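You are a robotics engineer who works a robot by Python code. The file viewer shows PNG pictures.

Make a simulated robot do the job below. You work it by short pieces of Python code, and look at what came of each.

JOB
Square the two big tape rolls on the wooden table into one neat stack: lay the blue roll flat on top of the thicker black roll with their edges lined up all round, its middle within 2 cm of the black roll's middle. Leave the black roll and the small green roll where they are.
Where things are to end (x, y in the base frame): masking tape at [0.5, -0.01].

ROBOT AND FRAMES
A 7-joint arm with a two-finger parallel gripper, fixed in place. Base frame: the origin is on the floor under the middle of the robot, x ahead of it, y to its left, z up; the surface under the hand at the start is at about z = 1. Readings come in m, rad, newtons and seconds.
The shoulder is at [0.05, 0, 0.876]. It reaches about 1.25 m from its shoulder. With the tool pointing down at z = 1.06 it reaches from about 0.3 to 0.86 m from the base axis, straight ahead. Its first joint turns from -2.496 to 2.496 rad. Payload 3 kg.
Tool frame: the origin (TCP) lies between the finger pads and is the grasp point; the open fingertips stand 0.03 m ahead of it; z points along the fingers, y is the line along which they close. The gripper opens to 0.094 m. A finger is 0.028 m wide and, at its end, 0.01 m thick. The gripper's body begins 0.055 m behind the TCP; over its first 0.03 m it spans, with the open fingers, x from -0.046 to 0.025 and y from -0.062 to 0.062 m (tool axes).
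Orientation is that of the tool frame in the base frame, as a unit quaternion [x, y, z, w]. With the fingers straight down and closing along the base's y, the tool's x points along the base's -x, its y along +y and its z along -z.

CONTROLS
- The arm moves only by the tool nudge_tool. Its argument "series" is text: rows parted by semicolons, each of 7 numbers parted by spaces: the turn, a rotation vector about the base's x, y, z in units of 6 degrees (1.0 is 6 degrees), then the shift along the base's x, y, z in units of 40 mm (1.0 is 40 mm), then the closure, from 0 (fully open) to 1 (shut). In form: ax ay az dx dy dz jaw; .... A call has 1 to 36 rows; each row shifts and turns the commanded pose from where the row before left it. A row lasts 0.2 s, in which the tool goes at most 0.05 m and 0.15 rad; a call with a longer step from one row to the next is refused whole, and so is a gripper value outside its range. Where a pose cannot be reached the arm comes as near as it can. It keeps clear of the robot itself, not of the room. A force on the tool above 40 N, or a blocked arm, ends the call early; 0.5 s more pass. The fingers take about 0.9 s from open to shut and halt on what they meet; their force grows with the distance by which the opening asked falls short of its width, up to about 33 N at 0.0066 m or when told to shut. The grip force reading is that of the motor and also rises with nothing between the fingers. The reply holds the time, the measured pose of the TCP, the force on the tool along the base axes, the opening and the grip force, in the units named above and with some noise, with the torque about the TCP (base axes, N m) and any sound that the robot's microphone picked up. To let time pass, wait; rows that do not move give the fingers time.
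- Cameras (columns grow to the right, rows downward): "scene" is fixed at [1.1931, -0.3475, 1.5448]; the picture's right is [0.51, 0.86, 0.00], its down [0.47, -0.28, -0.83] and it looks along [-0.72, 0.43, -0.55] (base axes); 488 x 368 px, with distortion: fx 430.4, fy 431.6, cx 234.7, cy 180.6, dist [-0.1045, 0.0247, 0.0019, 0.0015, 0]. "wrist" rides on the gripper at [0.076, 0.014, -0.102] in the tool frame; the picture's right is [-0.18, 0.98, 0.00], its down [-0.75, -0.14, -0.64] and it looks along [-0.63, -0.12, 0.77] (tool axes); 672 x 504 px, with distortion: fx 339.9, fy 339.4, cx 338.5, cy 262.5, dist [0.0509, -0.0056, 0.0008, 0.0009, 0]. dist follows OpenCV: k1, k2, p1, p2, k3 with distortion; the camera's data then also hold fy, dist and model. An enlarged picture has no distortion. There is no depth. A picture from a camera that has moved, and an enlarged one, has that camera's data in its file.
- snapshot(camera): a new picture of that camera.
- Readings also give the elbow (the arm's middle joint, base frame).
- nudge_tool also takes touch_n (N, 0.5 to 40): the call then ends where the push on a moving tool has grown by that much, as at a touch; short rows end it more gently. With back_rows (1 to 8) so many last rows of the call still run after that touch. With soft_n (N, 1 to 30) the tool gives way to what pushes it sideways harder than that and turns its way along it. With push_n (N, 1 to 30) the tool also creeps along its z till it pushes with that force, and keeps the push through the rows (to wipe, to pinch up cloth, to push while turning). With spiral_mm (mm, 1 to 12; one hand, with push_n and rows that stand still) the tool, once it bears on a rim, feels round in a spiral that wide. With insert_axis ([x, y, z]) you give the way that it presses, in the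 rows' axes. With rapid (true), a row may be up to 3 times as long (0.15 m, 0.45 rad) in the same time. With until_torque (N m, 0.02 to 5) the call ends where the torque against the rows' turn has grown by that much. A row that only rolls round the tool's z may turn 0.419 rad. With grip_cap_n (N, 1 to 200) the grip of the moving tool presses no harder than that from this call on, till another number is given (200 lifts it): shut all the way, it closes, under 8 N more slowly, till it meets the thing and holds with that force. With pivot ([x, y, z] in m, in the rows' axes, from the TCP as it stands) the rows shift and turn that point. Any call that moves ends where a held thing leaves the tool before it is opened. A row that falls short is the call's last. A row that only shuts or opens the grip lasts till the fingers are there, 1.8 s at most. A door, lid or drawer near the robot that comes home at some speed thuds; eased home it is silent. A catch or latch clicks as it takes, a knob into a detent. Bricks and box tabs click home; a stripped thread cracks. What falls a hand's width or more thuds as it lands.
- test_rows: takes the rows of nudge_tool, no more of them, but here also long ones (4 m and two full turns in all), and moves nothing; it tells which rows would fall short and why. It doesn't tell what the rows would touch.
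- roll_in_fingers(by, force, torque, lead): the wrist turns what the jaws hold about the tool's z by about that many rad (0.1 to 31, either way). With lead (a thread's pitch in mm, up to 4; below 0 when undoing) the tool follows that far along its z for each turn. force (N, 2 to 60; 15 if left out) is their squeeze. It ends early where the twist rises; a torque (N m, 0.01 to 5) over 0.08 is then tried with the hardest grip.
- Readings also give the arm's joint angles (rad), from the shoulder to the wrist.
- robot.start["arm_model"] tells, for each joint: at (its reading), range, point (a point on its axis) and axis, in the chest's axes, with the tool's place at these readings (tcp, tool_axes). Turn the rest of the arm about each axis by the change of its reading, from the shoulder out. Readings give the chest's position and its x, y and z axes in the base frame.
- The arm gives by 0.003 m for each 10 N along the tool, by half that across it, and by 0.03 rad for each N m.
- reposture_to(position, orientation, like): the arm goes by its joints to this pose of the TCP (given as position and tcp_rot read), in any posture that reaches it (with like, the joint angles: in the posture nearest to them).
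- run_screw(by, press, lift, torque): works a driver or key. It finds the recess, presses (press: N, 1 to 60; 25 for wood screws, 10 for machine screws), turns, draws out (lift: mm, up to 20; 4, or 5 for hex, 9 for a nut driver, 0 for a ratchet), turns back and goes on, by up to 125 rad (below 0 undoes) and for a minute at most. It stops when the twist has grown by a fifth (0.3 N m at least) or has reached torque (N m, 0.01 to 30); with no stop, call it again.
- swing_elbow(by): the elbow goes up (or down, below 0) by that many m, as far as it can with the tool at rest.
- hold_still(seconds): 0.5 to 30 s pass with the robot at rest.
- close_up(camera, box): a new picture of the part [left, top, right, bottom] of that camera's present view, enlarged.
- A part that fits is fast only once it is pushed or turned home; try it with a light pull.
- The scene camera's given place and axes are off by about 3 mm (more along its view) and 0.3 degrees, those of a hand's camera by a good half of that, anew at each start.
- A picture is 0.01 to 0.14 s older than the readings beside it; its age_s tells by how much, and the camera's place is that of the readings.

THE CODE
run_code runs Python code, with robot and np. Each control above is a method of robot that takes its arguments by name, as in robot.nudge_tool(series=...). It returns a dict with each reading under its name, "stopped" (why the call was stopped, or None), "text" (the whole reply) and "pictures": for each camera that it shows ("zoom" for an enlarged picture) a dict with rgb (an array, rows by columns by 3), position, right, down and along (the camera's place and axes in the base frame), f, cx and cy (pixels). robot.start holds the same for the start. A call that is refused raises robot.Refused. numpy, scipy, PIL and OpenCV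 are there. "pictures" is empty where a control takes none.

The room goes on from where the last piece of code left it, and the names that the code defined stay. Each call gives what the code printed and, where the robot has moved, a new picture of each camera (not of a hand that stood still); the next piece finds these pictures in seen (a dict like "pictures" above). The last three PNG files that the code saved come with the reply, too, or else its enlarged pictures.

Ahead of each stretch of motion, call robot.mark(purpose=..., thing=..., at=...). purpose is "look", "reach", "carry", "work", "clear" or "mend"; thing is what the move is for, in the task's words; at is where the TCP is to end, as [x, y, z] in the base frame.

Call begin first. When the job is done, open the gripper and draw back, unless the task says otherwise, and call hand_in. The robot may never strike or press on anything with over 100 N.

Request:
begin()

```text
The code runs in /workdir/runs/start0.
time_s: 0.0
position: [0.6088, 0.1264, 1.2077]
tcp_rot: [0.0, 1.0, 0.0, 0.0]
force: [0.4, 0.8, 0.9]
torque: [-0.01, 0.0, -0.02]
finger_gap: 0.0939
grasp_force: 0.0
joint angles: [-0.199, 0.12, -0.016, 0.281, 0.03, 0.553, 0.213]
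elbow: [0.3496, 0.0684, 1.4961]
chest position: [0.0004, 0.0007, 0.9615]
chest axes: [[1.0, 0.0, -0.0001], [0.0, 1.0, 0.0], [0.0001, 0.0, 1.0]]
at 0 s; pictures: scene, wrist
```

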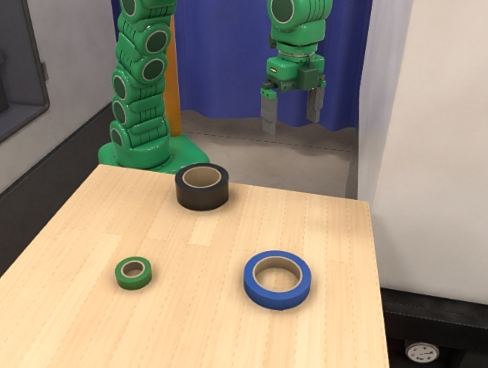

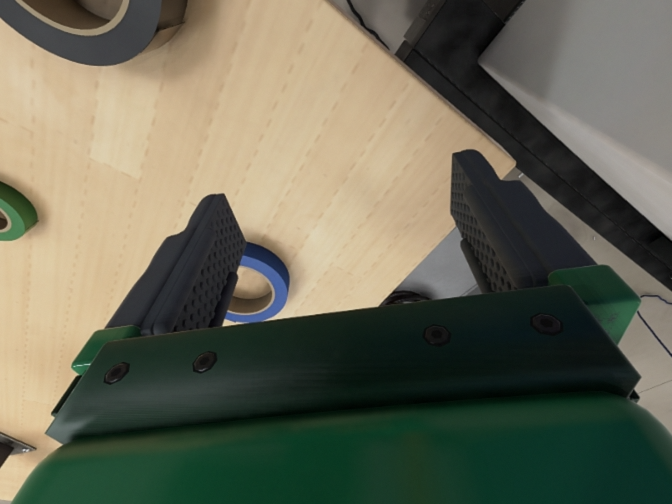

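```python
print(robot.start.keys())
for k,v in robot.start['pictures'].items():
    print(k,{a:(b if a!='rgb' else b.shape) for a,b in v.items()})
print(robot.start['arm_model'])
zb=robot.close_up(camera='scene',box=[235,240,325,320])
zk=robot.close_up(camera='scene',box=[160,150,245,220])
zg=robot.close_up(camera='scene',box=[100,245,165,300])
for z in (zb,zk,zg):
    print({a:(b if a!='rgb' else b.shape) for a,b in z['pictures']['zoom'].items()})
print(zb['text'])
```

```text
dict_keys(['stopped', 'text', 'time_s', 'position', 'tcp_rot', 'force', 'torque', 'finger_gap', 'grasp_force', 'joint angles', 'elbow', 'chest position', 'chest axes', 'pictures', 'arm_model'])
scene {'position': array([ 1.1931, -0.3475,  1.5448]), 'right': array([0.5093, 0.8606, 0.    ]), 'down': array([ 0.4737, -0.2803, -0.8349]), 'along': array([-0.7185,  0.4252, -0.5504]), 'f': 430.4, 'cx': 234.7, 'cy': 180.6, 'fy': 431.6, 'dist': array([-0.1045,  0.0247,  0.0019,  0.0015,  0.    ]), 'model': 'radial', 'age_s': 0.072, 'rgb': (368, 488, 3)}
wrist {'position': array([0.5331, 0.141 , 1.3113]), 'right': array([ 1.846e-01,  9.828e-01, -4.000e-04]), 'down': array([ 0.7539, -0.1414,  0.6416]), 'along': array([ 0.6306, -0.1187, -0.7671]), 'f': 339.9, 'cx': 338.5, 'cy': 262.5, 'fy': 339.4, 'dist': array([ 0.0509, -0.0056,  0.0008,  0.0009,  0.    ]), 'model': 'radial', 'age_s': 0.027, 'rgb': (504, 672, 3)}
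{'at': [-0.19897, 0.11973, -0.01623, 0.28065, 0.03019, 0.55309, 0.21293], 'range': [[-2.46091, 2.46091], [-0.41888, 0.64577], [-0.62832, 0.62832], [-0.29671, 0.64577], [-2.86234, 2.86234], [-0.68068, 0.68068], [-3.00197, 3.00197]], 'point': [[0.0499, 0.0, -0.0848], [0.0785, 0.0057, 0.161], [0.1346, 0.0184, 0.3142], [0.3474, 0.0707, 0.5354], [0.4271, 0.0879, 0.5426], [0.6078, 0.127, 0.4425], [0.6078, 0.127, 0.3825]], 'axis': [[0.0001, 0.0, -1.0], [-0.5932, 2.9408, 0.0001], [1.8356, 0.3703, -0.7026], [-0.835, 3.91, -0.1208], [0.9735, 0.2106, 0.0886], [-0.6344, 2.9322, -0.0003], [0.0, -0.0001, -1.0]], 'slides': [False, False, False, False, False, False, False], 'tcp': [0.6078, 0.127, 0.2475], 'tool_axes': [[-1.0, -0.0001, 0.0], [-0.0001, 1.0, -0.0001], [0.0, -0.0001, -1.0]]}
{'position': array([ 1.1931, -0.3475,  1.5448]), 'right': array([0.5093, 0.8606, 0.    ]), 'down': array([ 0.4737, -0.2803, -0.8349]), 'along': array([-0.7185,  0.4252, -0.5504]), 'f': 1968.9, 'cx': 34.2, 'cy': -271.5, 'age_s': 0.072, 'rgb': (372, 488, 3)}
{'position': array([ 1.1931, -0.3475,  1.5448]), 'right': array([0.5093, 0.8606, 0.    ]), 'down': array([ 0.4737, -0.2803, -0.8349]), 'along': array([-0.7185,  0.4252, -0.5504]), 'f': 2287.6, 'cx': 416.1, 'cy': 163.0, 'age_s': 0.072, 'rgb': (372, 488, 3)}
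{'position': array([ 1.1931, -0.3475,  1.5448]), 'right': array([0.5093, 0.8606, 0.    ]), 'down': array([ 0.4737, -0.2803, -0.8349]), 'along': array([-0.7185,  0.4252, -0.5504]), 'f': 2831.0, 'cx': 926.0, 'cy': -424.5, 'age_s': 0.072, 'rgb': (372, 488, 3)}
4.57 times; it has an f, cx and cy of its own
at 0 s; pictures: 002_zoom.png, 003_zoom.png, 004_zoom.png
```

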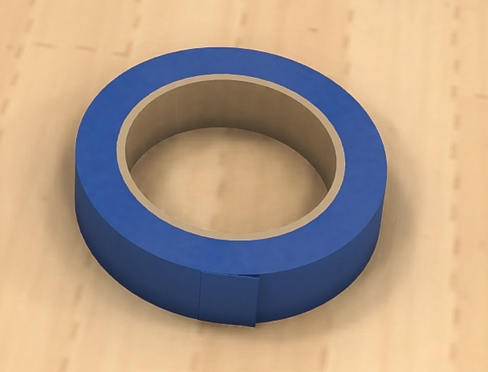

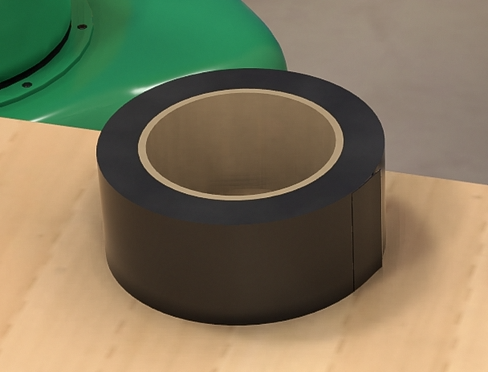

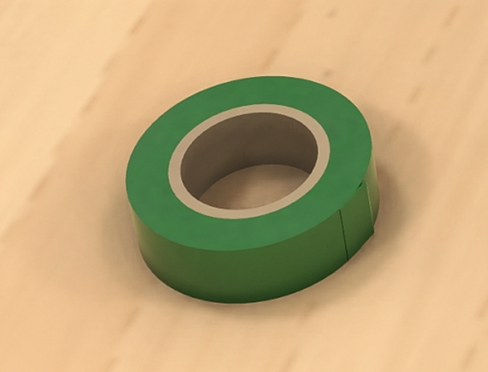

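```python
wb=robot.close_up(camera='wrist',box=[205,230,315,335])
wk=robot.close_up(camera='wrist',box=[0,0,200,110])
wg=robot.close_up(camera='wrist',box=[0,165,110,255])
for z in (wb,wk,wg):
    print({a:(b if a!='rgb' else b.shape) for a,b in z['pictures']['zoom'].items()})
```

```text
{'position': array([0.5331, 0.141 , 1.3113]), 'right': array([ 1.846e-01,  9.828e-01, -4.000e-04]), 'down': array([ 0.7539, -0.1414,  0.6416]), 'along': array([ 0.6306, -0.1187, -0.7671]), 'f': 1637.7, 'cx': 711.7, 'cy': 156.6, 'age_s': 0.027, 'rgb': (506, 672, 3)}
{'position': array([0.5331, 0.141 , 1.3113]), 'right': array([ 1.846e-01,  9.828e-01, -4.000e-04]), 'down': array([ 0.7539, -0.1414,  0.6416]), 'along': array([ 0.6306, -0.1187, -0.7671]), 'f': 1206.2, 'cx': 1149.0, 'cy': 916.4, 'age_s': 0.027, 'rgb': (506, 672, 3)}
{'position': array([0.5331, 0.141 , 1.3113]), 'right': array([ 1.846e-01,  9.828e-01, -4.000e-04]), 'down': array([ 0.7539, -0.1414,  0.6416]), 'along': array([ 0.6306, -0.1187, -0.7671]), 'f': 1948.8, 'cx': 1910.3, 'cy': 548.1, 'age_s': 0.027, 'rgb': (506, 672, 3)}
at 0 s; pictures: 005_zoom.png, 006_zoom.png, 007_zoom.png
```

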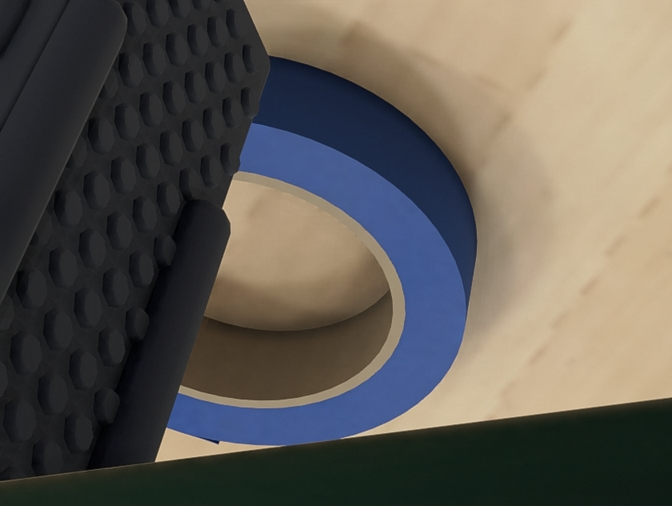

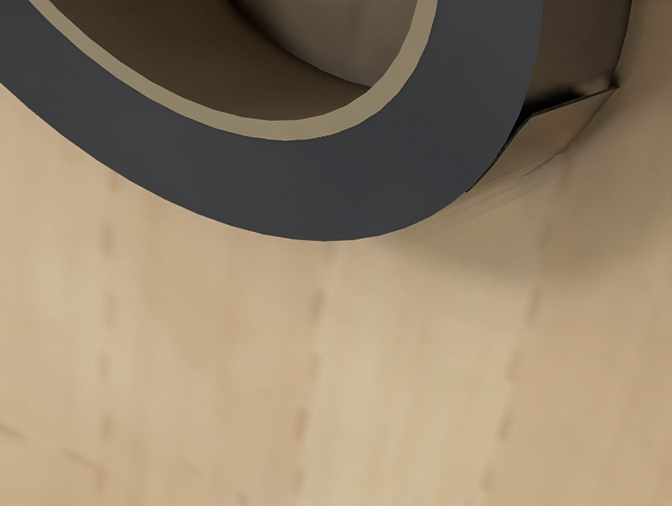

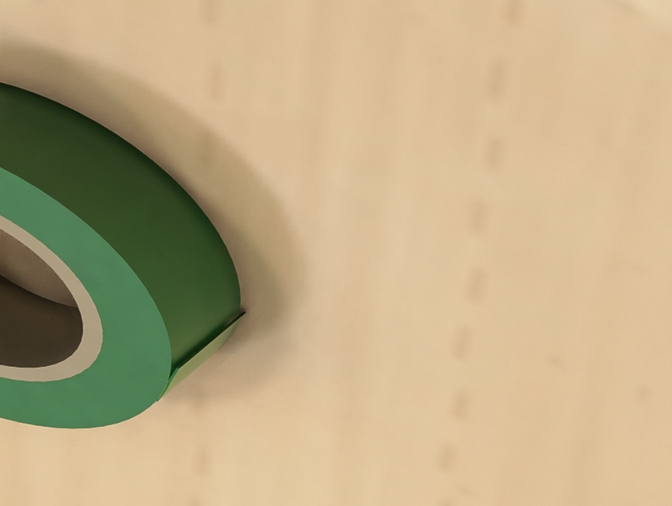

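```python
import cv2
from scipy.optimize import least_squares
from scipy.ndimage import map_coordinates, gaussian_filter
from PIL import Image
def P(r): return r['pictures']['zoom']
def ray(c,u,v):
    if 'dist' in c and c['dist'] is not None:
        K=np.array([[c['f'],0,c['cx']],[0,c.get('fy',c['f']),c['cy']],[0,0,1]])
        x,y=cv2.undistortPoints(np.array([[[u,v]]],float),K,np.array(c['dist']))[0,0]
    else:
        x,y=(u-c['cx'])/c['f'],(v-c['cy'])/c['f']
    return np.array(c['along'])+x*np.array(c['right'])+y*np.array(c['down'])
def onz(c,u,v,z):
    d=ray(c,u,v); p=np.array(c['position']); return p+d*(z-p[2])/d[2]
def proj(c,X):
    X=np.atleast_2d(X)-c['position']
    x=X@c['right']/(X@c['along']); y=X@c['down']/(X@c['along'])
    if 'dist' in c and c['dist'] is not None:
        k1,k2,p1,p2,k3=c['dist']; r2=x*x+y*y; s=1+k1*r2+k2*r2**2+k3*r2**3
        x,y=x*s+2*p1*x*y+p2*(r2+2*x*x), y*s+p1*(r2+2*y*y)+2*p2*x*y
    return np.c_[c['f']*x+c['cx'],c.get('fy',c['f'])*y+c['cy']]
def cfit(pts):
    pts=np.array(pts)[:,:2]; A=np.c_[2*pts,np.ones(len(pts))]; s=np.linalg.lstsq(A,(pts**2).sum(1),rcond=None)[0]
    return s[0],s[1],np.sqrt(s[2]+s[0]**2+s[1]**2)
B_s_out=[(76,160),(100,100),(150,61),(220,47),(300,63),(360,104),(387,170),(360,228),(300,265),(240,274),(150,254),(100,216)]
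B_w_out=[(253,123),(330,146),(400,194),(450,255),(466,310),(450,370),(400,415),(300,444),(220,441),(170,428)]
K_s_out=[(97,148),(130,101),(180,77),(250,68),(320,81),(370,109),(385,141),(350,194),(300,217),(235,224),(160,213),(110,180)]
K_w_out=[(2,85),(100,162),(200,215),(320,241),(400,228),(465,190),(520,112),(541,20)]
for z in np.arange(1.0,1.07,0.01):
    print(round(z,3),'blue',np.round(cfit([onz(P(zb),*p,z) for p in B_s_out]),4),np.round(cfit([onz(P(wb),*p,z) for p in B_w_out]),4),'black',np.round(cfit([onz(P(zk),*p,z) for p in K_s_out]),4),np.round(cfit([onz(P(wk),*p,z) for p in K_w_out]),4))
```

```text
1.0 blue [ 0.7716 -0.0115  0.0584] [ 0.8133 -0.0409  0.0609] black [0.4288 0.0158 0.0628] [ 0.4886 -0.0427  0.0684]
1.01 blue [ 0.7793 -0.0177  0.0573] [ 0.8043 -0.035   0.059 ] black [0.4429 0.0091 0.0616] [ 0.4901 -0.0368  0.0662]
1.02 blue [ 0.787  -0.0239  0.0562] [ 0.7953 -0.0292  0.057 ] black [0.4569 0.0024 0.0605] [ 0.4915 -0.0309  0.064 ]
1.03 blue [ 0.7948 -0.03    0.0552] [ 0.7863 -0.0233  0.055 ] black [ 0.4709 -0.0042  0.0593] [ 0.4929 -0.025   0.0618]
1.04 blue [ 0.8025 -0.0362  0.0541] [ 0.7773 -0.0175  0.0531] black [ 0.4849 -0.0109  0.0582] [ 0.4943 -0.0191  0.0596]
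1.05 blue [ 0.8102 -0.0424  0.053 ] [ 0.7683 -0.0116  0.0511] black [ 0.499  -0.0176  0.057 ] [ 0.4958 -0.0132  0.0574]
1.06 blue [ 0.818  -0.0485  0.0519] [ 0.7593 -0.0058  0.0492] black [ 0.513  -0.0243  0.0559] [ 0.4972 -0.0073  0.0552]
1.07 blue [ 0.8257 -0.0547  0.0509] [0.7503 0.     0.0472] black [ 0.527  -0.0309  0.0547] [ 0.4986 -0.0014  0.053 ]
at 0 s; pictures: none, as the robot has not moved
```

```python
def circ(cx,cy,z,r,t): return np.c_[cx+r*np.cos(t),cy+r*np.sin(t),np.full(len(t),z)]
def edges(c,cx,cy,z,r,t,w=5,thr=4):
    img=gaussian_filter(c['rgb'].astype(float),(0.8,0.8,0))
    p=proj(c,circ(cx,cy,z,r,t)); q=proj(c,circ(cx,cy,z,r,t+1e-3)); T=q-p; T/=np.linalg.norm(T,axis=1)[:,None]; N=np.c_[-T[:,1],T[:,0]]
    s=np.arange(-w,w+.01,.25); out=[]
    H,W=img.shape[:2]
    for a,n in zip(p,N):
        xy=a+s[:,None]*n
        if xy[:,0].min()<1 or xy[:,1].min()<1 or xy[:,0].max()>W-2 or xy[:,1].max()>H-2: continue
        pr=np.stack([map_coordinates(img[...,k],[xy[:,1],xy[:,0]],order=3,prefilter=False) for k in range(3)],1)
        g=np.linalg.norm(np.gradient(pr,axis=0),axis=1)*4
        i=g.argmax()
        if g[i]>thr and 1<i<len(s)-2: out.append(xy[i])
    return np.array(out)
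def rfit(pts):
    pts=np.array(pts)[:,:2]; x0=cfit(pts)
    r=least_squares(lambda x:np.hypot(*(pts-x[:2]).T)-x[2],x0,loss='soft_l1',f_scale=0.0002)
    return r.x, np.median(np.abs(r.fun))
t=np.linspace(0,2*np.pi,180,endpoint=False)
def meas(c,z,init,w=5):
    x=np.array(init)
    for ww in (w,3):
        e=edges(c,x[0],x[1],z,x[2],t,ww)
        x,m=rfit([onz(c,*p,z) for p in e])
    return x,m,e
res={}
for name,c,z,pts in (('bs',P(zb),1.025,B_s_out),('bw',P(wb),1.025,B_w_out),('ks',P(zk),1.048,K_s_out),('kw',P(wk),1.048,K_w_out)):
    x,m,e=meas(c,z,cfit([onz(c,*p,z) for p in pts])); res[name]=(x,e); print(name,x.round(4),m,len(e))
def overlay(c,cs,fn,sc=2):
    im=cv2.resize(c['rgb'],None,fx=sc,fy=sc,interpolation=cv2.INTER_CUBIC).copy()
    for cc in cs:
        for p in proj(c,circ(*cc,t)): cv2.circle(im,(int(round((p[0]+.5)*sc-.5)),int(round((p[1]+.5)*sc-.5))),1,(255,0,0),-1)
    Image.fromarray(im).save(fn)
b=res['bs'][0]; k=res['ks'][0]
overlay(P(zb),[(b[0],b[1],1.025,b[2]),(b[0],b[1],1.001,b[2]),(b[0],b[1],1.025,.038),(b[0],b[1],1.001,.038)],'o1.png')
overlay(P(zk),[(k[0],k[1],1.048,k[2]),(k[0],k[1],1.000,k[2]),(k[0],k[1],1.048,.038)],'o2.png')
```

```text
bs [ 0.7905 -0.027   0.0561] 1.8048459284464302e-05 177
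bw [ 0.7907 -0.0262  0.0561] 7.452463547062693e-05 105
ks [ 0.4957 -0.0164  0.0576] 9.722470570527886e-05 174
kw [ 0.4957 -0.0143  0.0576] 2.10020855184595e-05 61
at 0 s; pictures: o1.png, o2.png
```

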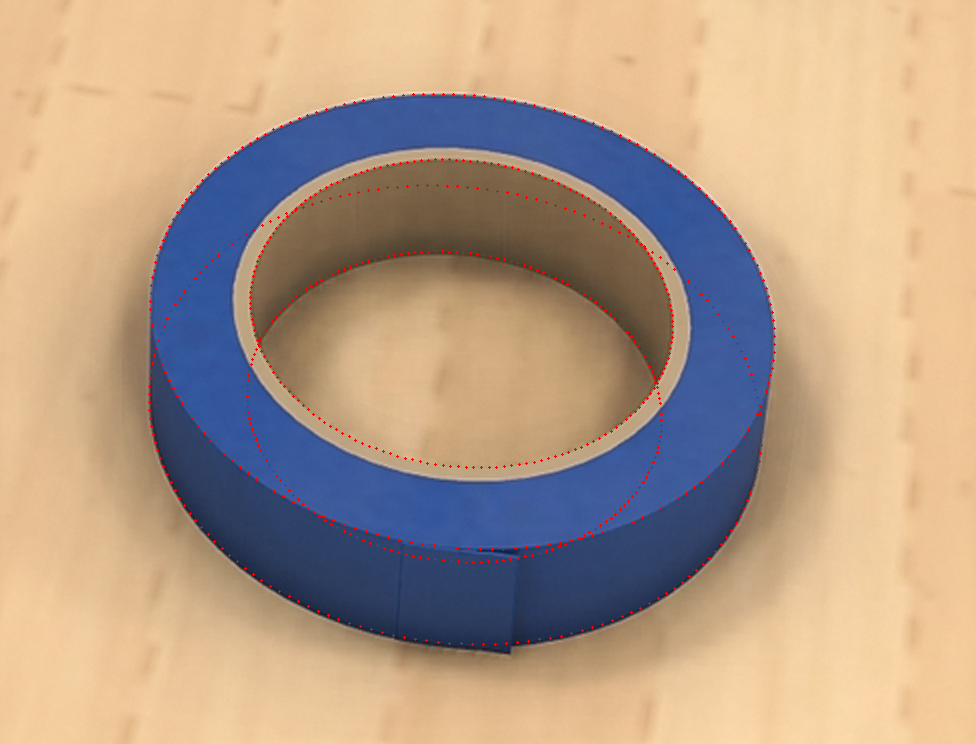

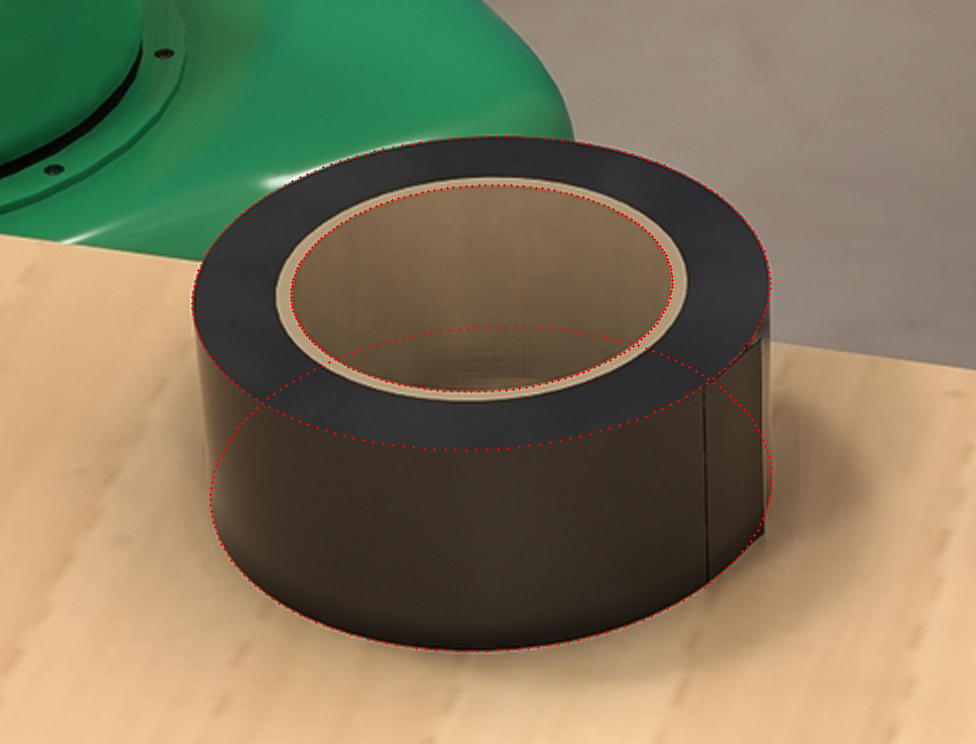

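```python
def rows_from(path,jaws,rots=None):
    d=np.diff(np.array(path),axis=0)/0.04
    jaws=np.broadcast_to(jaws,(len(d),))
    if rots is None: rots=np.zeros((len(d),3))
    return '; '.join(' '.join(f'{x:.4f}' for x in [*r,*a,j]) for r,a,j in zip(rots,d,jaws))
def bez(ctrl,n):
    from math import comb
    ctrl=np.array(ctrl,float); m=len(ctrl)-1
    u=np.linspace(0,1,400); C=sum(comb(m,i)*(u**i*(1-u)**(m-i))[:,None]*ctrl[i] for i in range(m+1))
    L=np.r_[0,np.cumsum(np.linalg.norm(np.diff(C,axis=0),axis=1))]
    s=np.linspace(0,1,n+1); s=(0.25*s+0.75*(0.5-0.5*np.cos(np.pi*s)))*L[-1]
    return np.stack([np.interp(s,L,C[:,i]) for i in range(3)],1)
p0=np.array(robot.start['position'])
BL=np.array([0.7906,-0.0264]); BK=np.array([0.4957,-0.0148]); OFF=np.array([0,0.046])
pre=np.r_[BL+OFF,1.085]
path=bez([p0,[0.74,0.05,1.2],[*pre[:2],1.16],pre],10)
print(np.linalg.norm(np.diff(path,axis=0),axis=1).round(3))
full=[p0,pre,np.r_[BL+OFF,1.034],np.r_[BL+OFF,1.12],np.r_[BK+OFF,1.12],np.r_[BK+OFF,1.08],np.r_[BK+OFF,1.2]]
print(robot.test_rows(series=rows_from(full,0.4))['text'])
print(robot.test_rows(series=rows_from(path,0.4))['text'])
zf=robot.close_up(camera='scene',box=[245,50,345,150])
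```

```text
[0.012 0.021 0.029 0.035 0.038 0.038 0.035 0.029 0.021 0.012]
every row is in reach
every row is in reach
at 0 s; pictures: scene, wrist, 010_zoom.png
```

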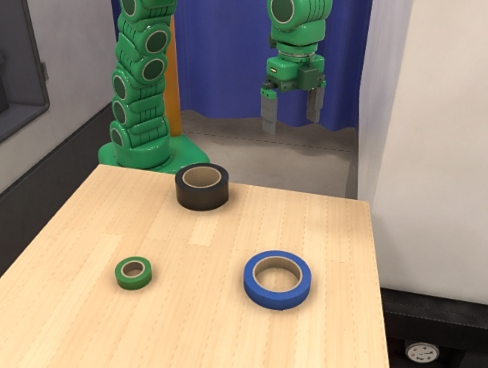

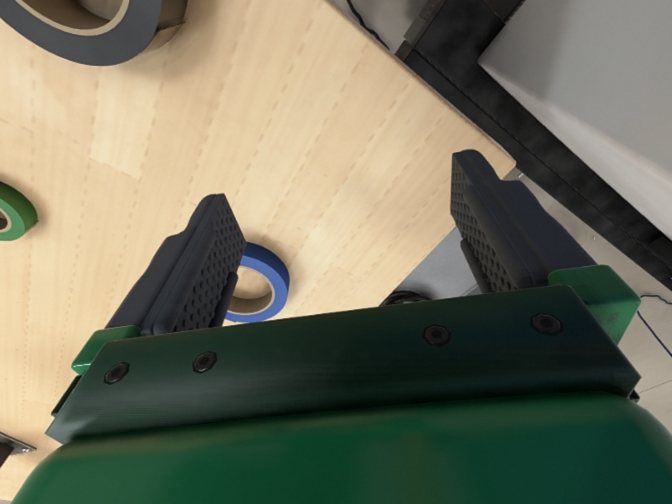

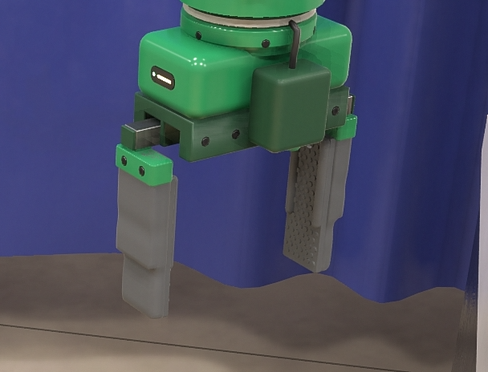

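```python
robot.mark(purpose='reach',thing='blue roll',at=[*(BL+OFF),1.034])
r=robot.nudge_tool(series=rows_from(path,np.linspace(0.04,0.45,10)))
print(r['text'])
```

```text
time_s: 2.5
position: [0.7886, 0.0177, 1.0855]
tcp_rot: [0.0, 1.0, 0.001, -0.001]
force: [0.8, -0.2, -0.4]
torque: [-0.01, 0.02, -0.03]
finger_gap: 0.052
grasp_force: 0.0
joint angles: [-0.089, 0.283, 0.042, 0.154, -0.054, 0.56, 0.021]
elbow: [0.5246, 0.0118, 1.3683]
joints allow a turn about the tool's z of: [2.967, -2.967]
chest position: [0.0004, 0.0007, 0.9615]
chest axes: [[1.0, 0.0, -0.0001], [0.0, 1.0, 0.0], [0.0001, 0.0, 1.0]]
at 3 s; pictures: scene, wrist
```

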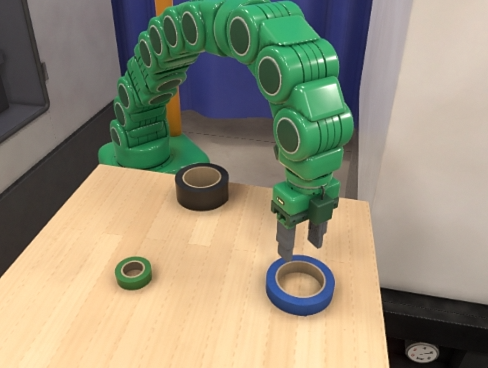

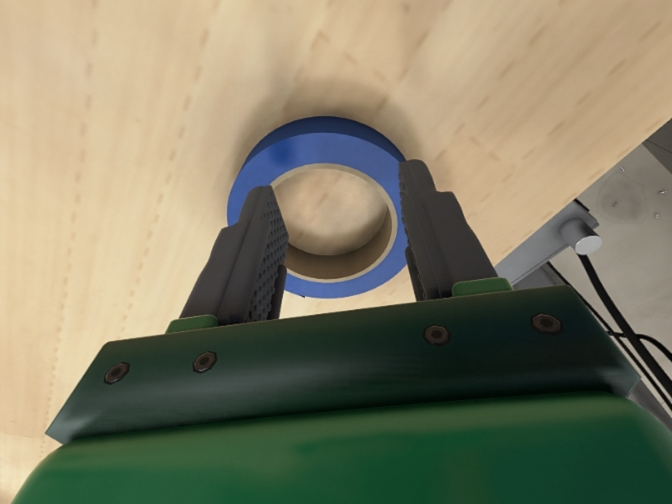

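```python
zb2=robot.close_up(camera='scene',box=[255,240,345,325])
wb2=robot.close_up(camera='wrist',box=[215,105,425,310])
zk2=robot.close_up(camera='scene',box=[160,150,245,220])
c=seen['scene']
print('scene',cfit([onz(c,*p,1.025) for p in [(266,279),(300,254.5),(335,282),(302,306),(275,296),(327,297)]]))
c=seen['wrist']
w0=cfit([onz(c,*p,1.025) for p in [(228,205),(250,162),(322,132),(380,148),(330,297),(380,286)]]);print('wrist',w0)
x,m,e=meas(P(wb2),1.025,w0,w=8);print('wrist fit',x,m,len(e)); bw2=x
x,m,e=meas(P(zb2),1.025,x,w=10);print('scene fit',x,m,len(e)); bs2=x
x,m,e=meas(P(zk2),1.048,res['ks'][0]);print('black',x,m,len(e))
overlay(P(zb2),[(*bs2[:2],1.025,bs2[2]),(*bs2[:2],1.001,bs2[2]),(*bs2[:2],1.025,.038)],'o1.png')
overlay(P(wb2),[(*bw2[:2],1.025,bw2[2]),(*bw2[:2],1.001,bw2[2]),(*bw2[:2],1.025,.038),(*bw2[:2],1.001,.038)],'o2.png')
```

```text
scene (np.float64(0.8190321525343403), np.float64(-0.00203691092163516), np.float64(0.05672551153161339))
wrist (np.float64(0.8227754449558995), np.float64(0.004200210056843456), np.float64(0.05583985770208293))
wrist fit [0.82207028 0.00412899 0.05605964] 0.00023955742243848138 17
scene fit [0.82356769 0.00439721 0.0549928 ] 0.0005727897096093996 28
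black [ 0.49574865 -0.01636443  0.05757964] 9.79388006092756e-05 172
at 3 s; pictures: o1.png, o2.png
```

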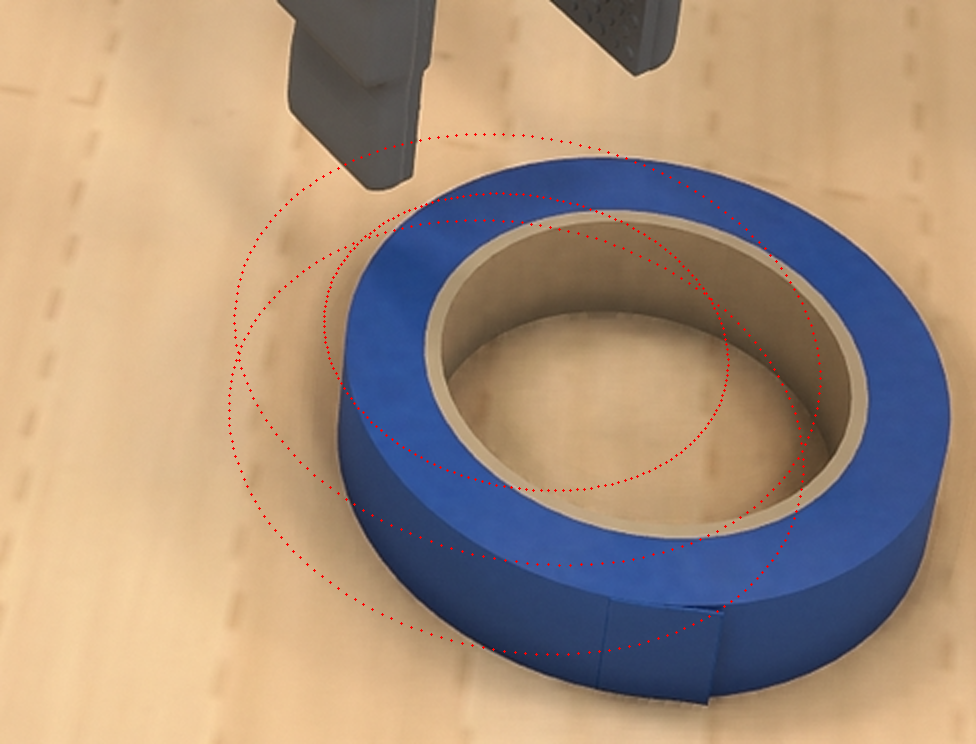

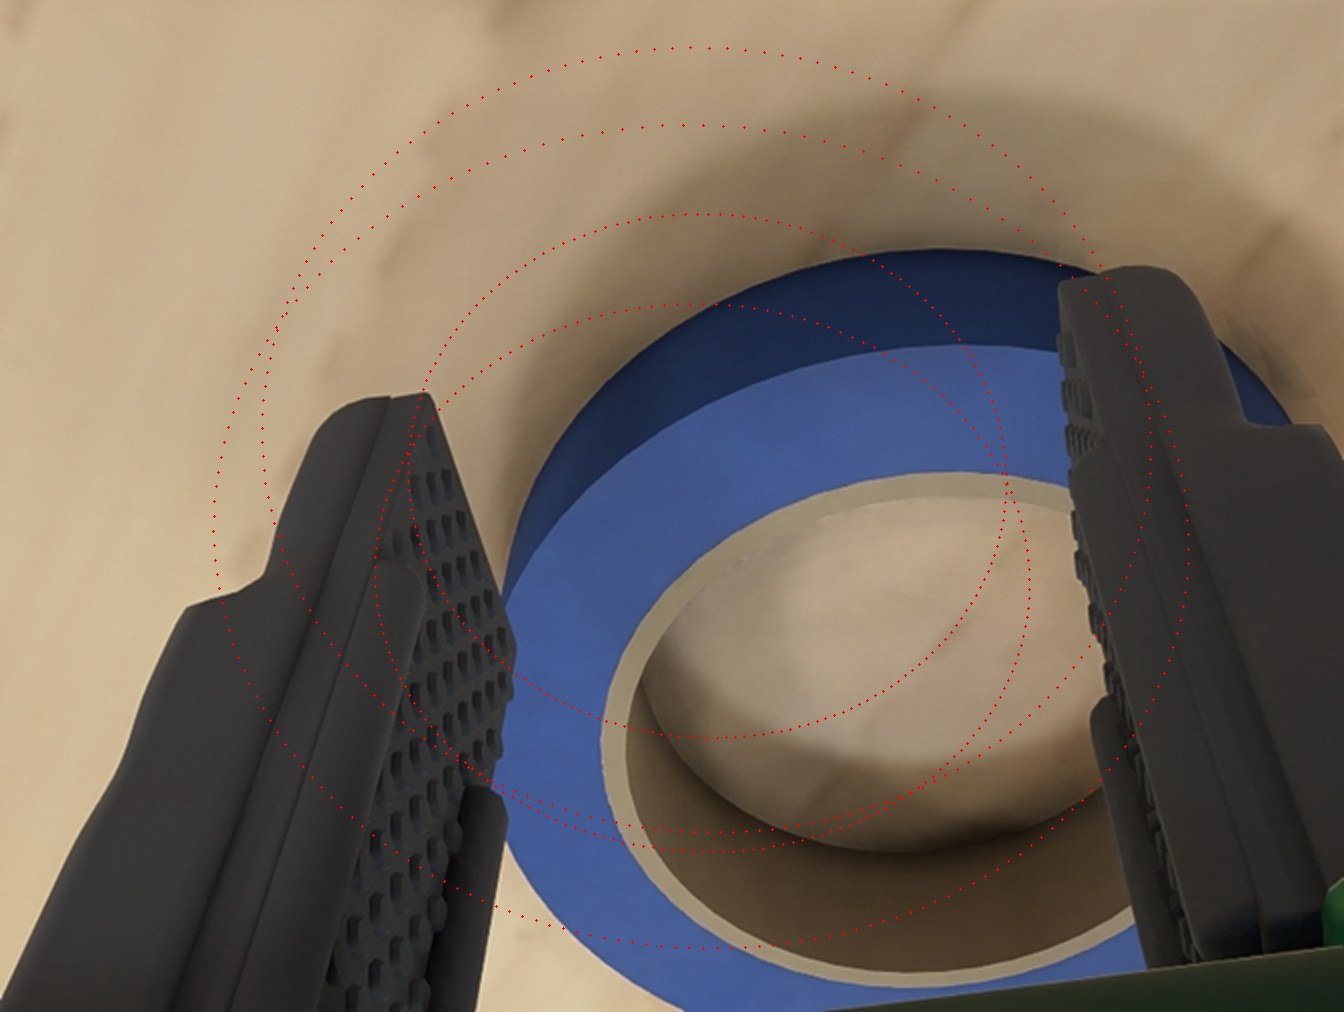

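```python
s1=robot.snapshot(camera='scene'); print(s1['text'])
zb3=robot.close_up(camera='scene',box=[270,245,365,330])
wb3=robot.close_up(camera='wrist',box=[250,130,470,340])
print(zb2['text'],zb3['text'])
pts=[(174,165),(215,103),(300,78),(400,108),(460,160),(474,207),(440,273),(350,303),(250,285),(195,235)]
x,m,e=meas(P(zb2),1.025,cfit([onz(P(zb2),*p,1.025) for p in pts]));print('scene earlier',x,m,len(e)); bs2=x
x,m,e=meas(P(zb3),1.025,bs2,w=8);print('scene now',x,m,len(e)); bs3=x
x,m,e=meas(P(wb3),1.025,bs3,w=12);print('wrist now',x,m,len(e)); bw3=x
overlay(P(zb3),[(*bs3[:2],1.025,bs3[2]),(*bs3[:2],1.001,bs3[2]),(*bs3[:2],1.025,.038)],'o1.png')
overlay(P(wb3),[(*bw3[:2],1.025,bw3[2]),(*bw3[:2],1.001,bw3[2]),(*bw3[:2],1.025,.038),(*bw3[:2],1.001,.038)],'o2.png')
Image.fromarray(cv2.resize(s1['pictures']['scene']['rgb'],None,fx=2,fy=2,interpolation=cv2.INTER_CUBIC)).save('o3.png')
```

```text
taken
4.29 times; it has an f, cx and cy of its own 4.26 times; it has an f, cx and cy of its own
scene earlier [0.84124599 0.01889226 0.05610943] 5.9011745452058895e-05 176
scene now [0.8412778  0.0188831  0.05609758] 6.458284699617858e-05 176
wrist now [0.84008896 0.01900097 0.05513646] 0.00030587174957966146 31
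at 3 s; pictures: o1.png, o2.png, o3.png
```

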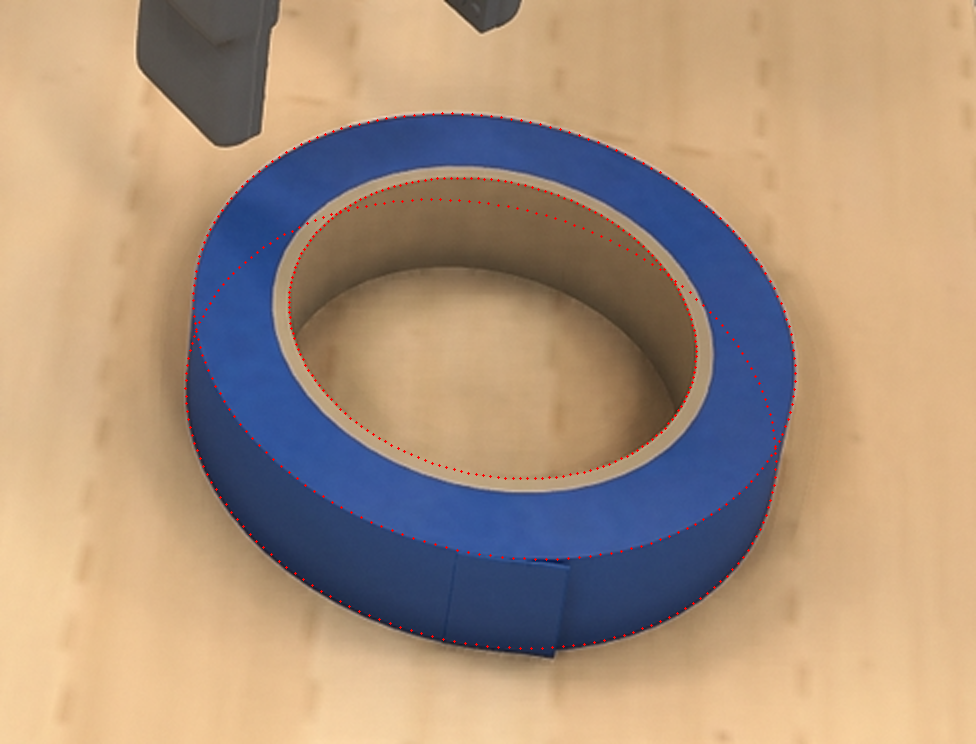

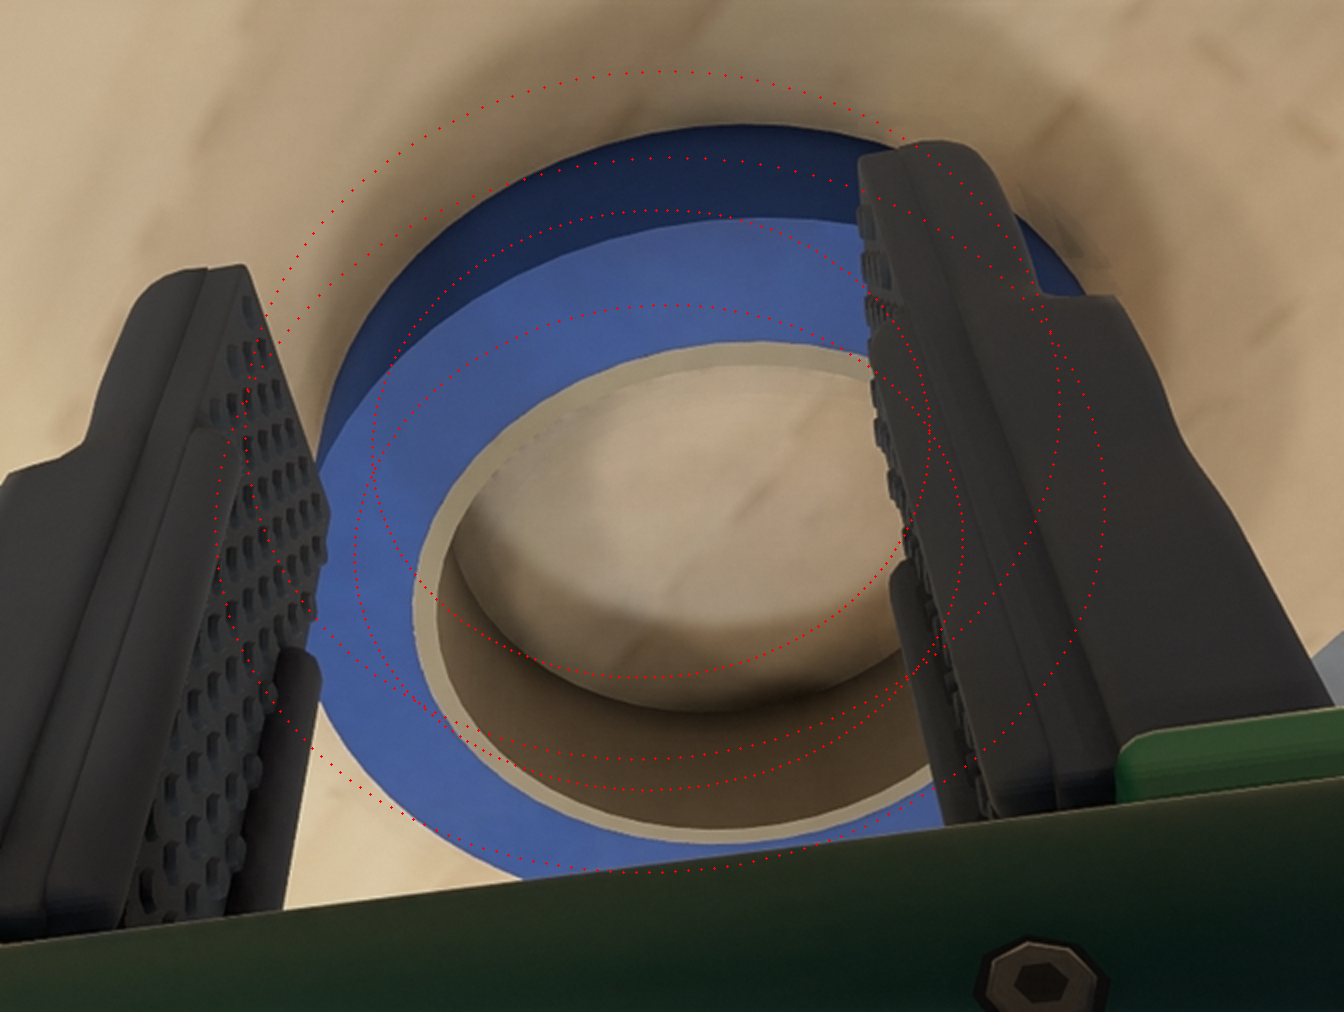

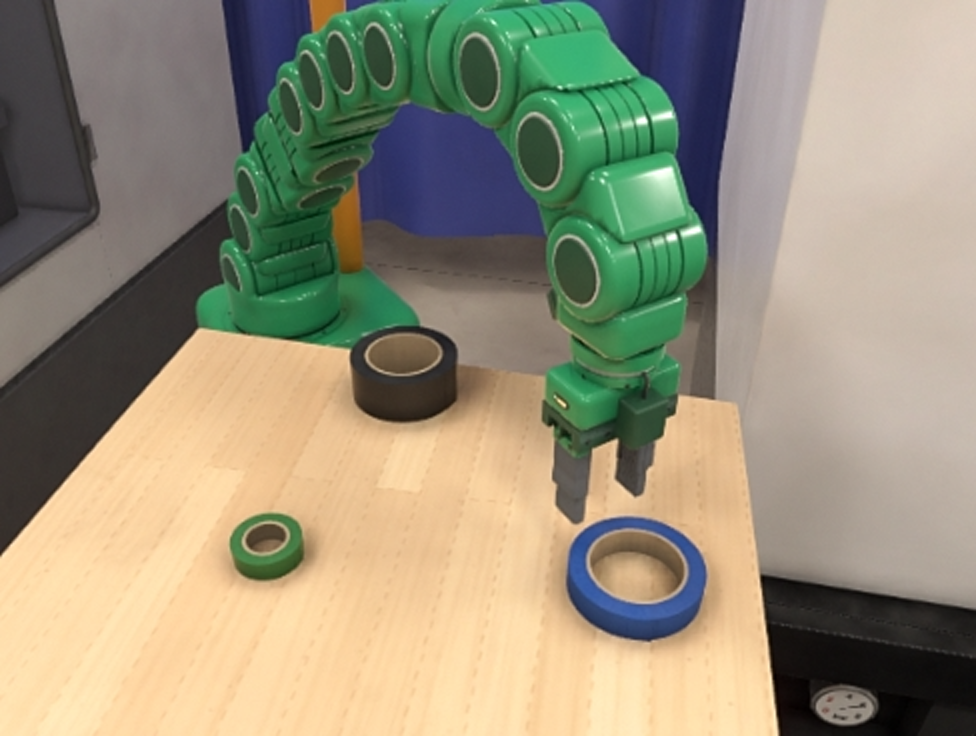

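```python
wp=[(162,228),(220,160),(300,120),(380,109),(425,112),(160,350),(200,400),(255,437)]
print('wrist before',cfit([onz(P(wb3),*p,1.025) for p in wp]), P(wb3)['age_s'],P(zb3)['age_s'],P(wb3)['position'])
r=robot.hold_still(seconds=1.0); print(r['text'])
zb4=robot.close_up(camera='scene',box=[270,245,375,335])
wb4=robot.close_up(camera='wrist',box=[250,130,470,340])
print(P(wb4)['age_s'],P(zb4)['age_s'])
```

```text
wrist before (np.float64(0.8493875122304834), np.float64(0.027286333036323107), np.float64(0.056032649064845966)) 0.019 0.098 [0.7137 0.0315 1.189 ]
time_s: 3.8
position: [0.7884, 0.0178, 1.0856]
tcp_rot: [0.0, 1.0, 0.001, -0.001]
force: [0.4, -0.2, -0.5]
mean force: [-0.05, 0.23, 0.03]
torque: [0.0, 0.02, -0.01]
finger_gap: 0.052
grasp_force: 0.1
joint angles: [-0.089, 0.283, 0.042, 0.154, -0.054, 0.56, 0.021]
elbow: [0.5246, 0.0118, 1.3683]
chest position: [0.0004, 0.0007, 0.9615]
chest axes: [[1.0, 0.0, -0.0001], [0.0, 1.0, 0.0], [0.0001, 0.0, 1.0]]
0.021 0.1
at 4 s; pictures: scene, wrist, 021_zoom.png, 022_zoom.png
```

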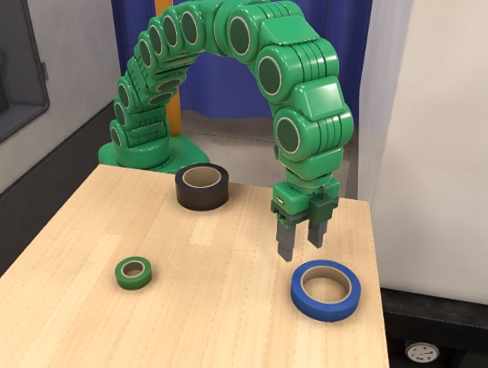

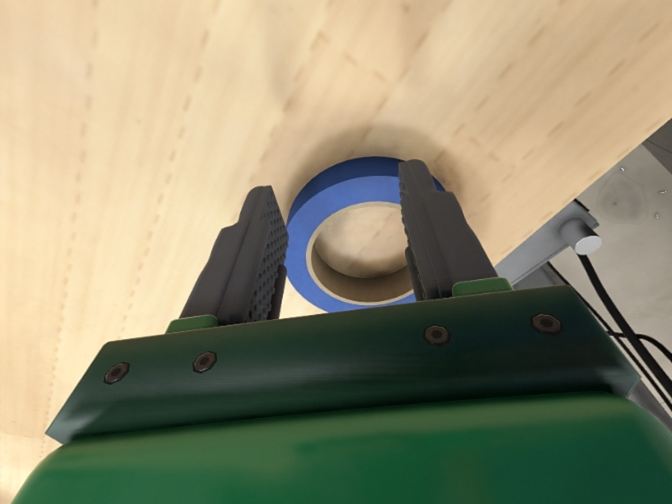

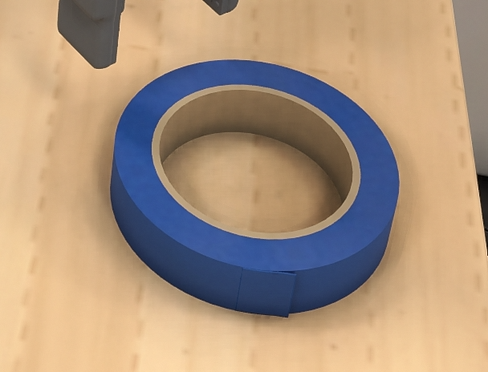

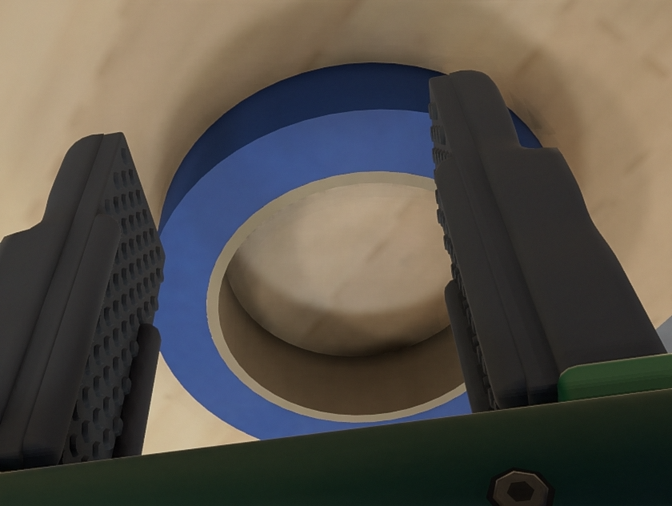

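```python
x,m,e=meas(P(zb4),1.025,(0.8494,0.0268,0.056),w=6);print('scene',x,m,len(e)); bs4=x
x,m,e=meas(P(wb4),1.025,(0.8494,0.0273,0.056),w=6);print('wrist',x,m,len(e)); bw4=x
overlay(P(wb4),[(*bw4[:2],1.025,bw4[2]),(*bw4[:2],1.001,bw4[2]),(*bw4[:2],1.025,.038),(*bw4[:2],1.001,.038)],'o2.png')
BL=bw4[:2]*0.6+bs4[:2]*0.4
p=np.array(r['position'])
from scipy.spatial.transform import Rotation as R
for name,ang,yaw in (('+y',90,0),('-y',-90,0),('+y turned 30',120,30),('-y turned -30',-120,-30),('+y turned 45',135,45)):
    off=0.046*np.array([np.cos(np.radians(ang)),np.sin(np.radians(ang))])
    full=[p,np.r_[BL+off,1.075],np.r_[BL+off,1.034],np.r_[BL+off,1.11],np.r_[BK+off,1.11],np.r_[BK+off,1.08],np.r_[BK+off,1.2]]
    rots=np.zeros((6,3)); rots[0,2]=yaw/6
    print(name,(BL+off).round(4),robot.test_rows(series=rows_from(full,0.45,rots))['text'])
```

```text
scene [0.85036761 0.02705135 0.05607504] 1.9697094793102998e-05 177
wrist [0.84953288 0.02759663 0.05626711] 2.9126679442503106e-05 80
+y [0.8499 0.0734] would fall short: row 3 (row 3: joint 6 at its end (1 is at the shoulder); short by 0.023 m and 0.0 rad; another posture of the arm reaches the last pose)
-y [ 0.8499 -0.0186] would fall short: row 3 (row 3: joint 6 at its end (1 is at the shoulder); short by 0.018 m and 0.0 rad; another posture of the arm reaches the last pose)
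+y turned 30 [0.8269 0.0672] every row is in reach
-y turned -30 [ 0.8269 -0.0125] every row is in reach
+y turned 45 [0.8173 0.0599] every row is in reach
at 4 s; pictures: scene, wrist, o2.png
```

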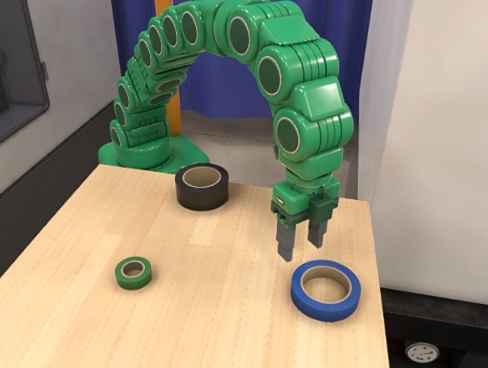

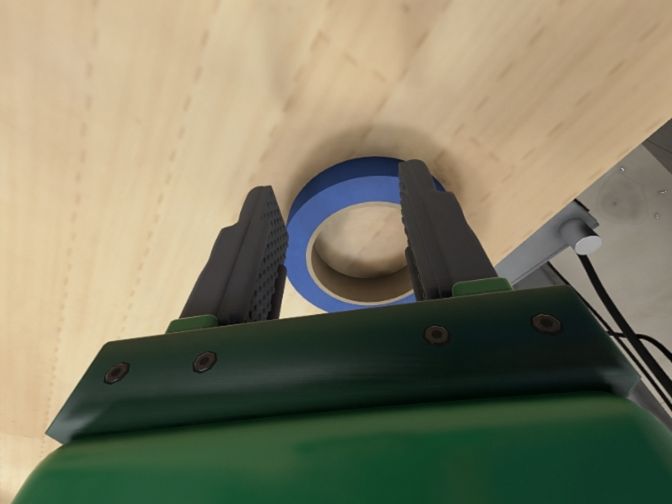

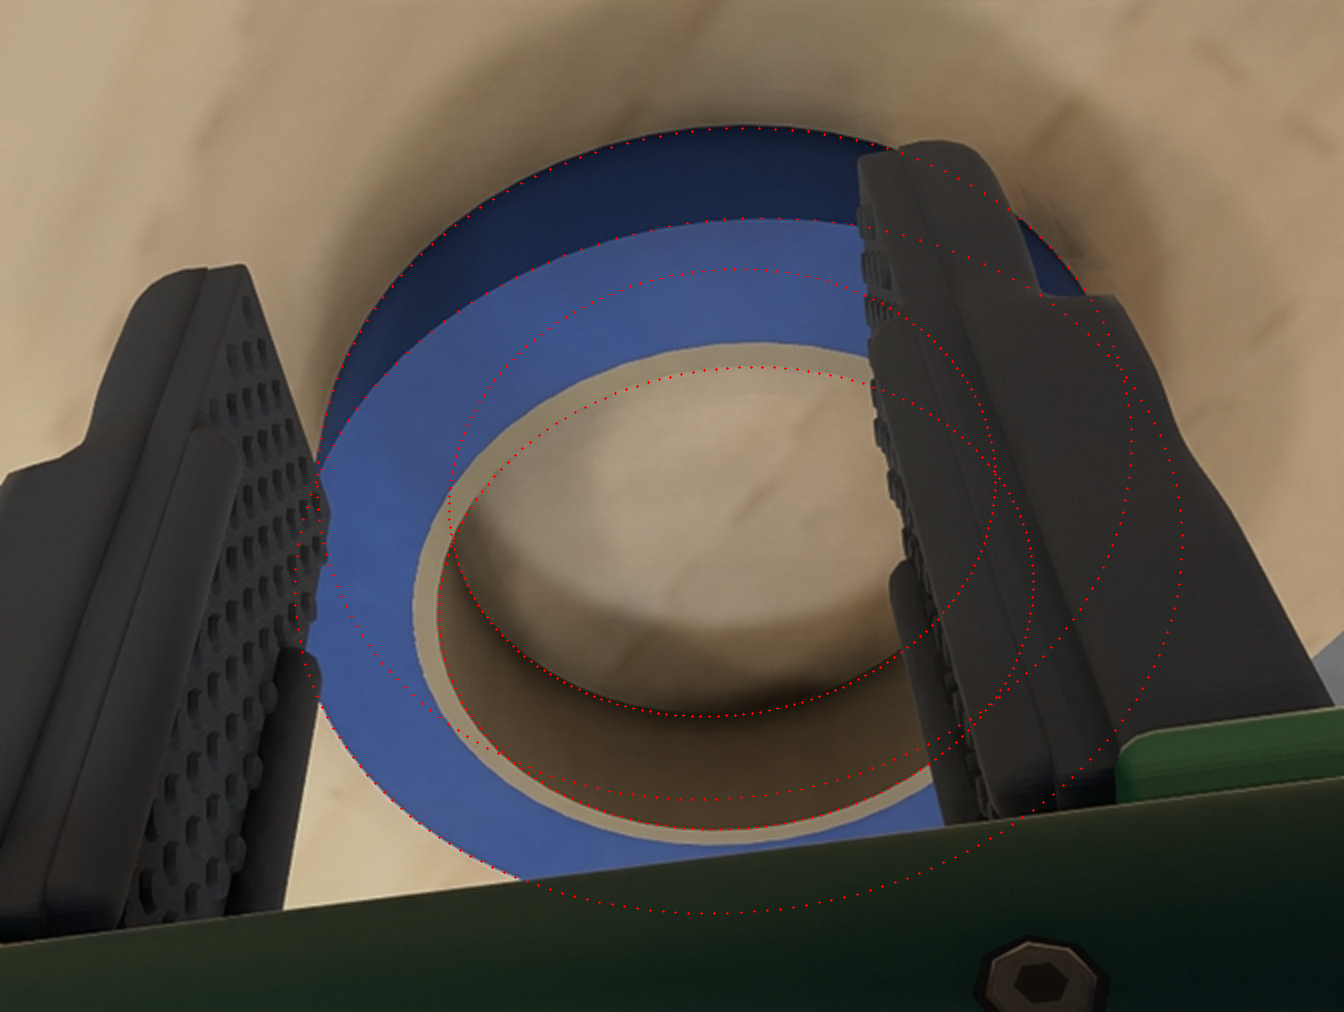

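```python
ang=np.radians(135); OFF=0.046*np.array([np.cos(ang),np.sin(ang)])
G=np.r_[BL+OFF,1.0345]
n=11
def ease(s): s=np.clip(s,0,1); return 0.3*s+0.7*(0.5-0.5*np.cos(np.pi*s))
i=np.arange(n+1)
sxy=ease(i/8)
zs=np.array([p[2],1.0855,1.085,1.084,1.082,1.079,1.075,1.069,1.061,1.050,1.040,G[2]])
path=np.c_[p[:2]+sxy[:,None]*(G[:2]-p[:2]),zs]
rots=np.zeros((n,3)); rots[:,2]=np.diff(sxy)*45/6
print(np.radians(rots[:,2]*6).round(3))
ser=rows_from(path,0.45,rots)
tr=robot.test_rows(series=ser)['text']; print(tr)
if 'every row is in reach' in tr:
    robot.mark(purpose='reach',thing='blue roll',at=list(G))
    r=robot.nudge_tool(series=ser); print(r['text']); print(G)
```

```text
[0.05  0.089 0.119 0.135 0.135 0.119 0.089 0.05  0.    0.    0.   ]
every row is in reach
time_s: 6.5
position: [0.82, 0.063, 1.0351]
tcp_rot: [-0.381, 0.925, 0.002, -0.001]
force: [1.0, -0.3, 0.0]
torque: [0.0, 0.0, 0.0]
finger_gap: 0.052
grasp_force: 0.0
joint angles: [-0.075, 0.321, -0.005, 0.133, 0.005, 0.55, -0.698]
elbow: [0.554, 0.0402, 1.3269]
joints allow a turn about the tool's z of: [3.84, -2.269]
chest position: [0.0004, 0.0007, 0.9615]
chest axes: [[1.0, 0.0, -0.0001], [0.0, 1.0, 0.0], [0.0001, 0.0, 1.0]]
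[0.81733986 0.05990543 1.0345    ]
at 6 s; pictures: scene, wrist
```

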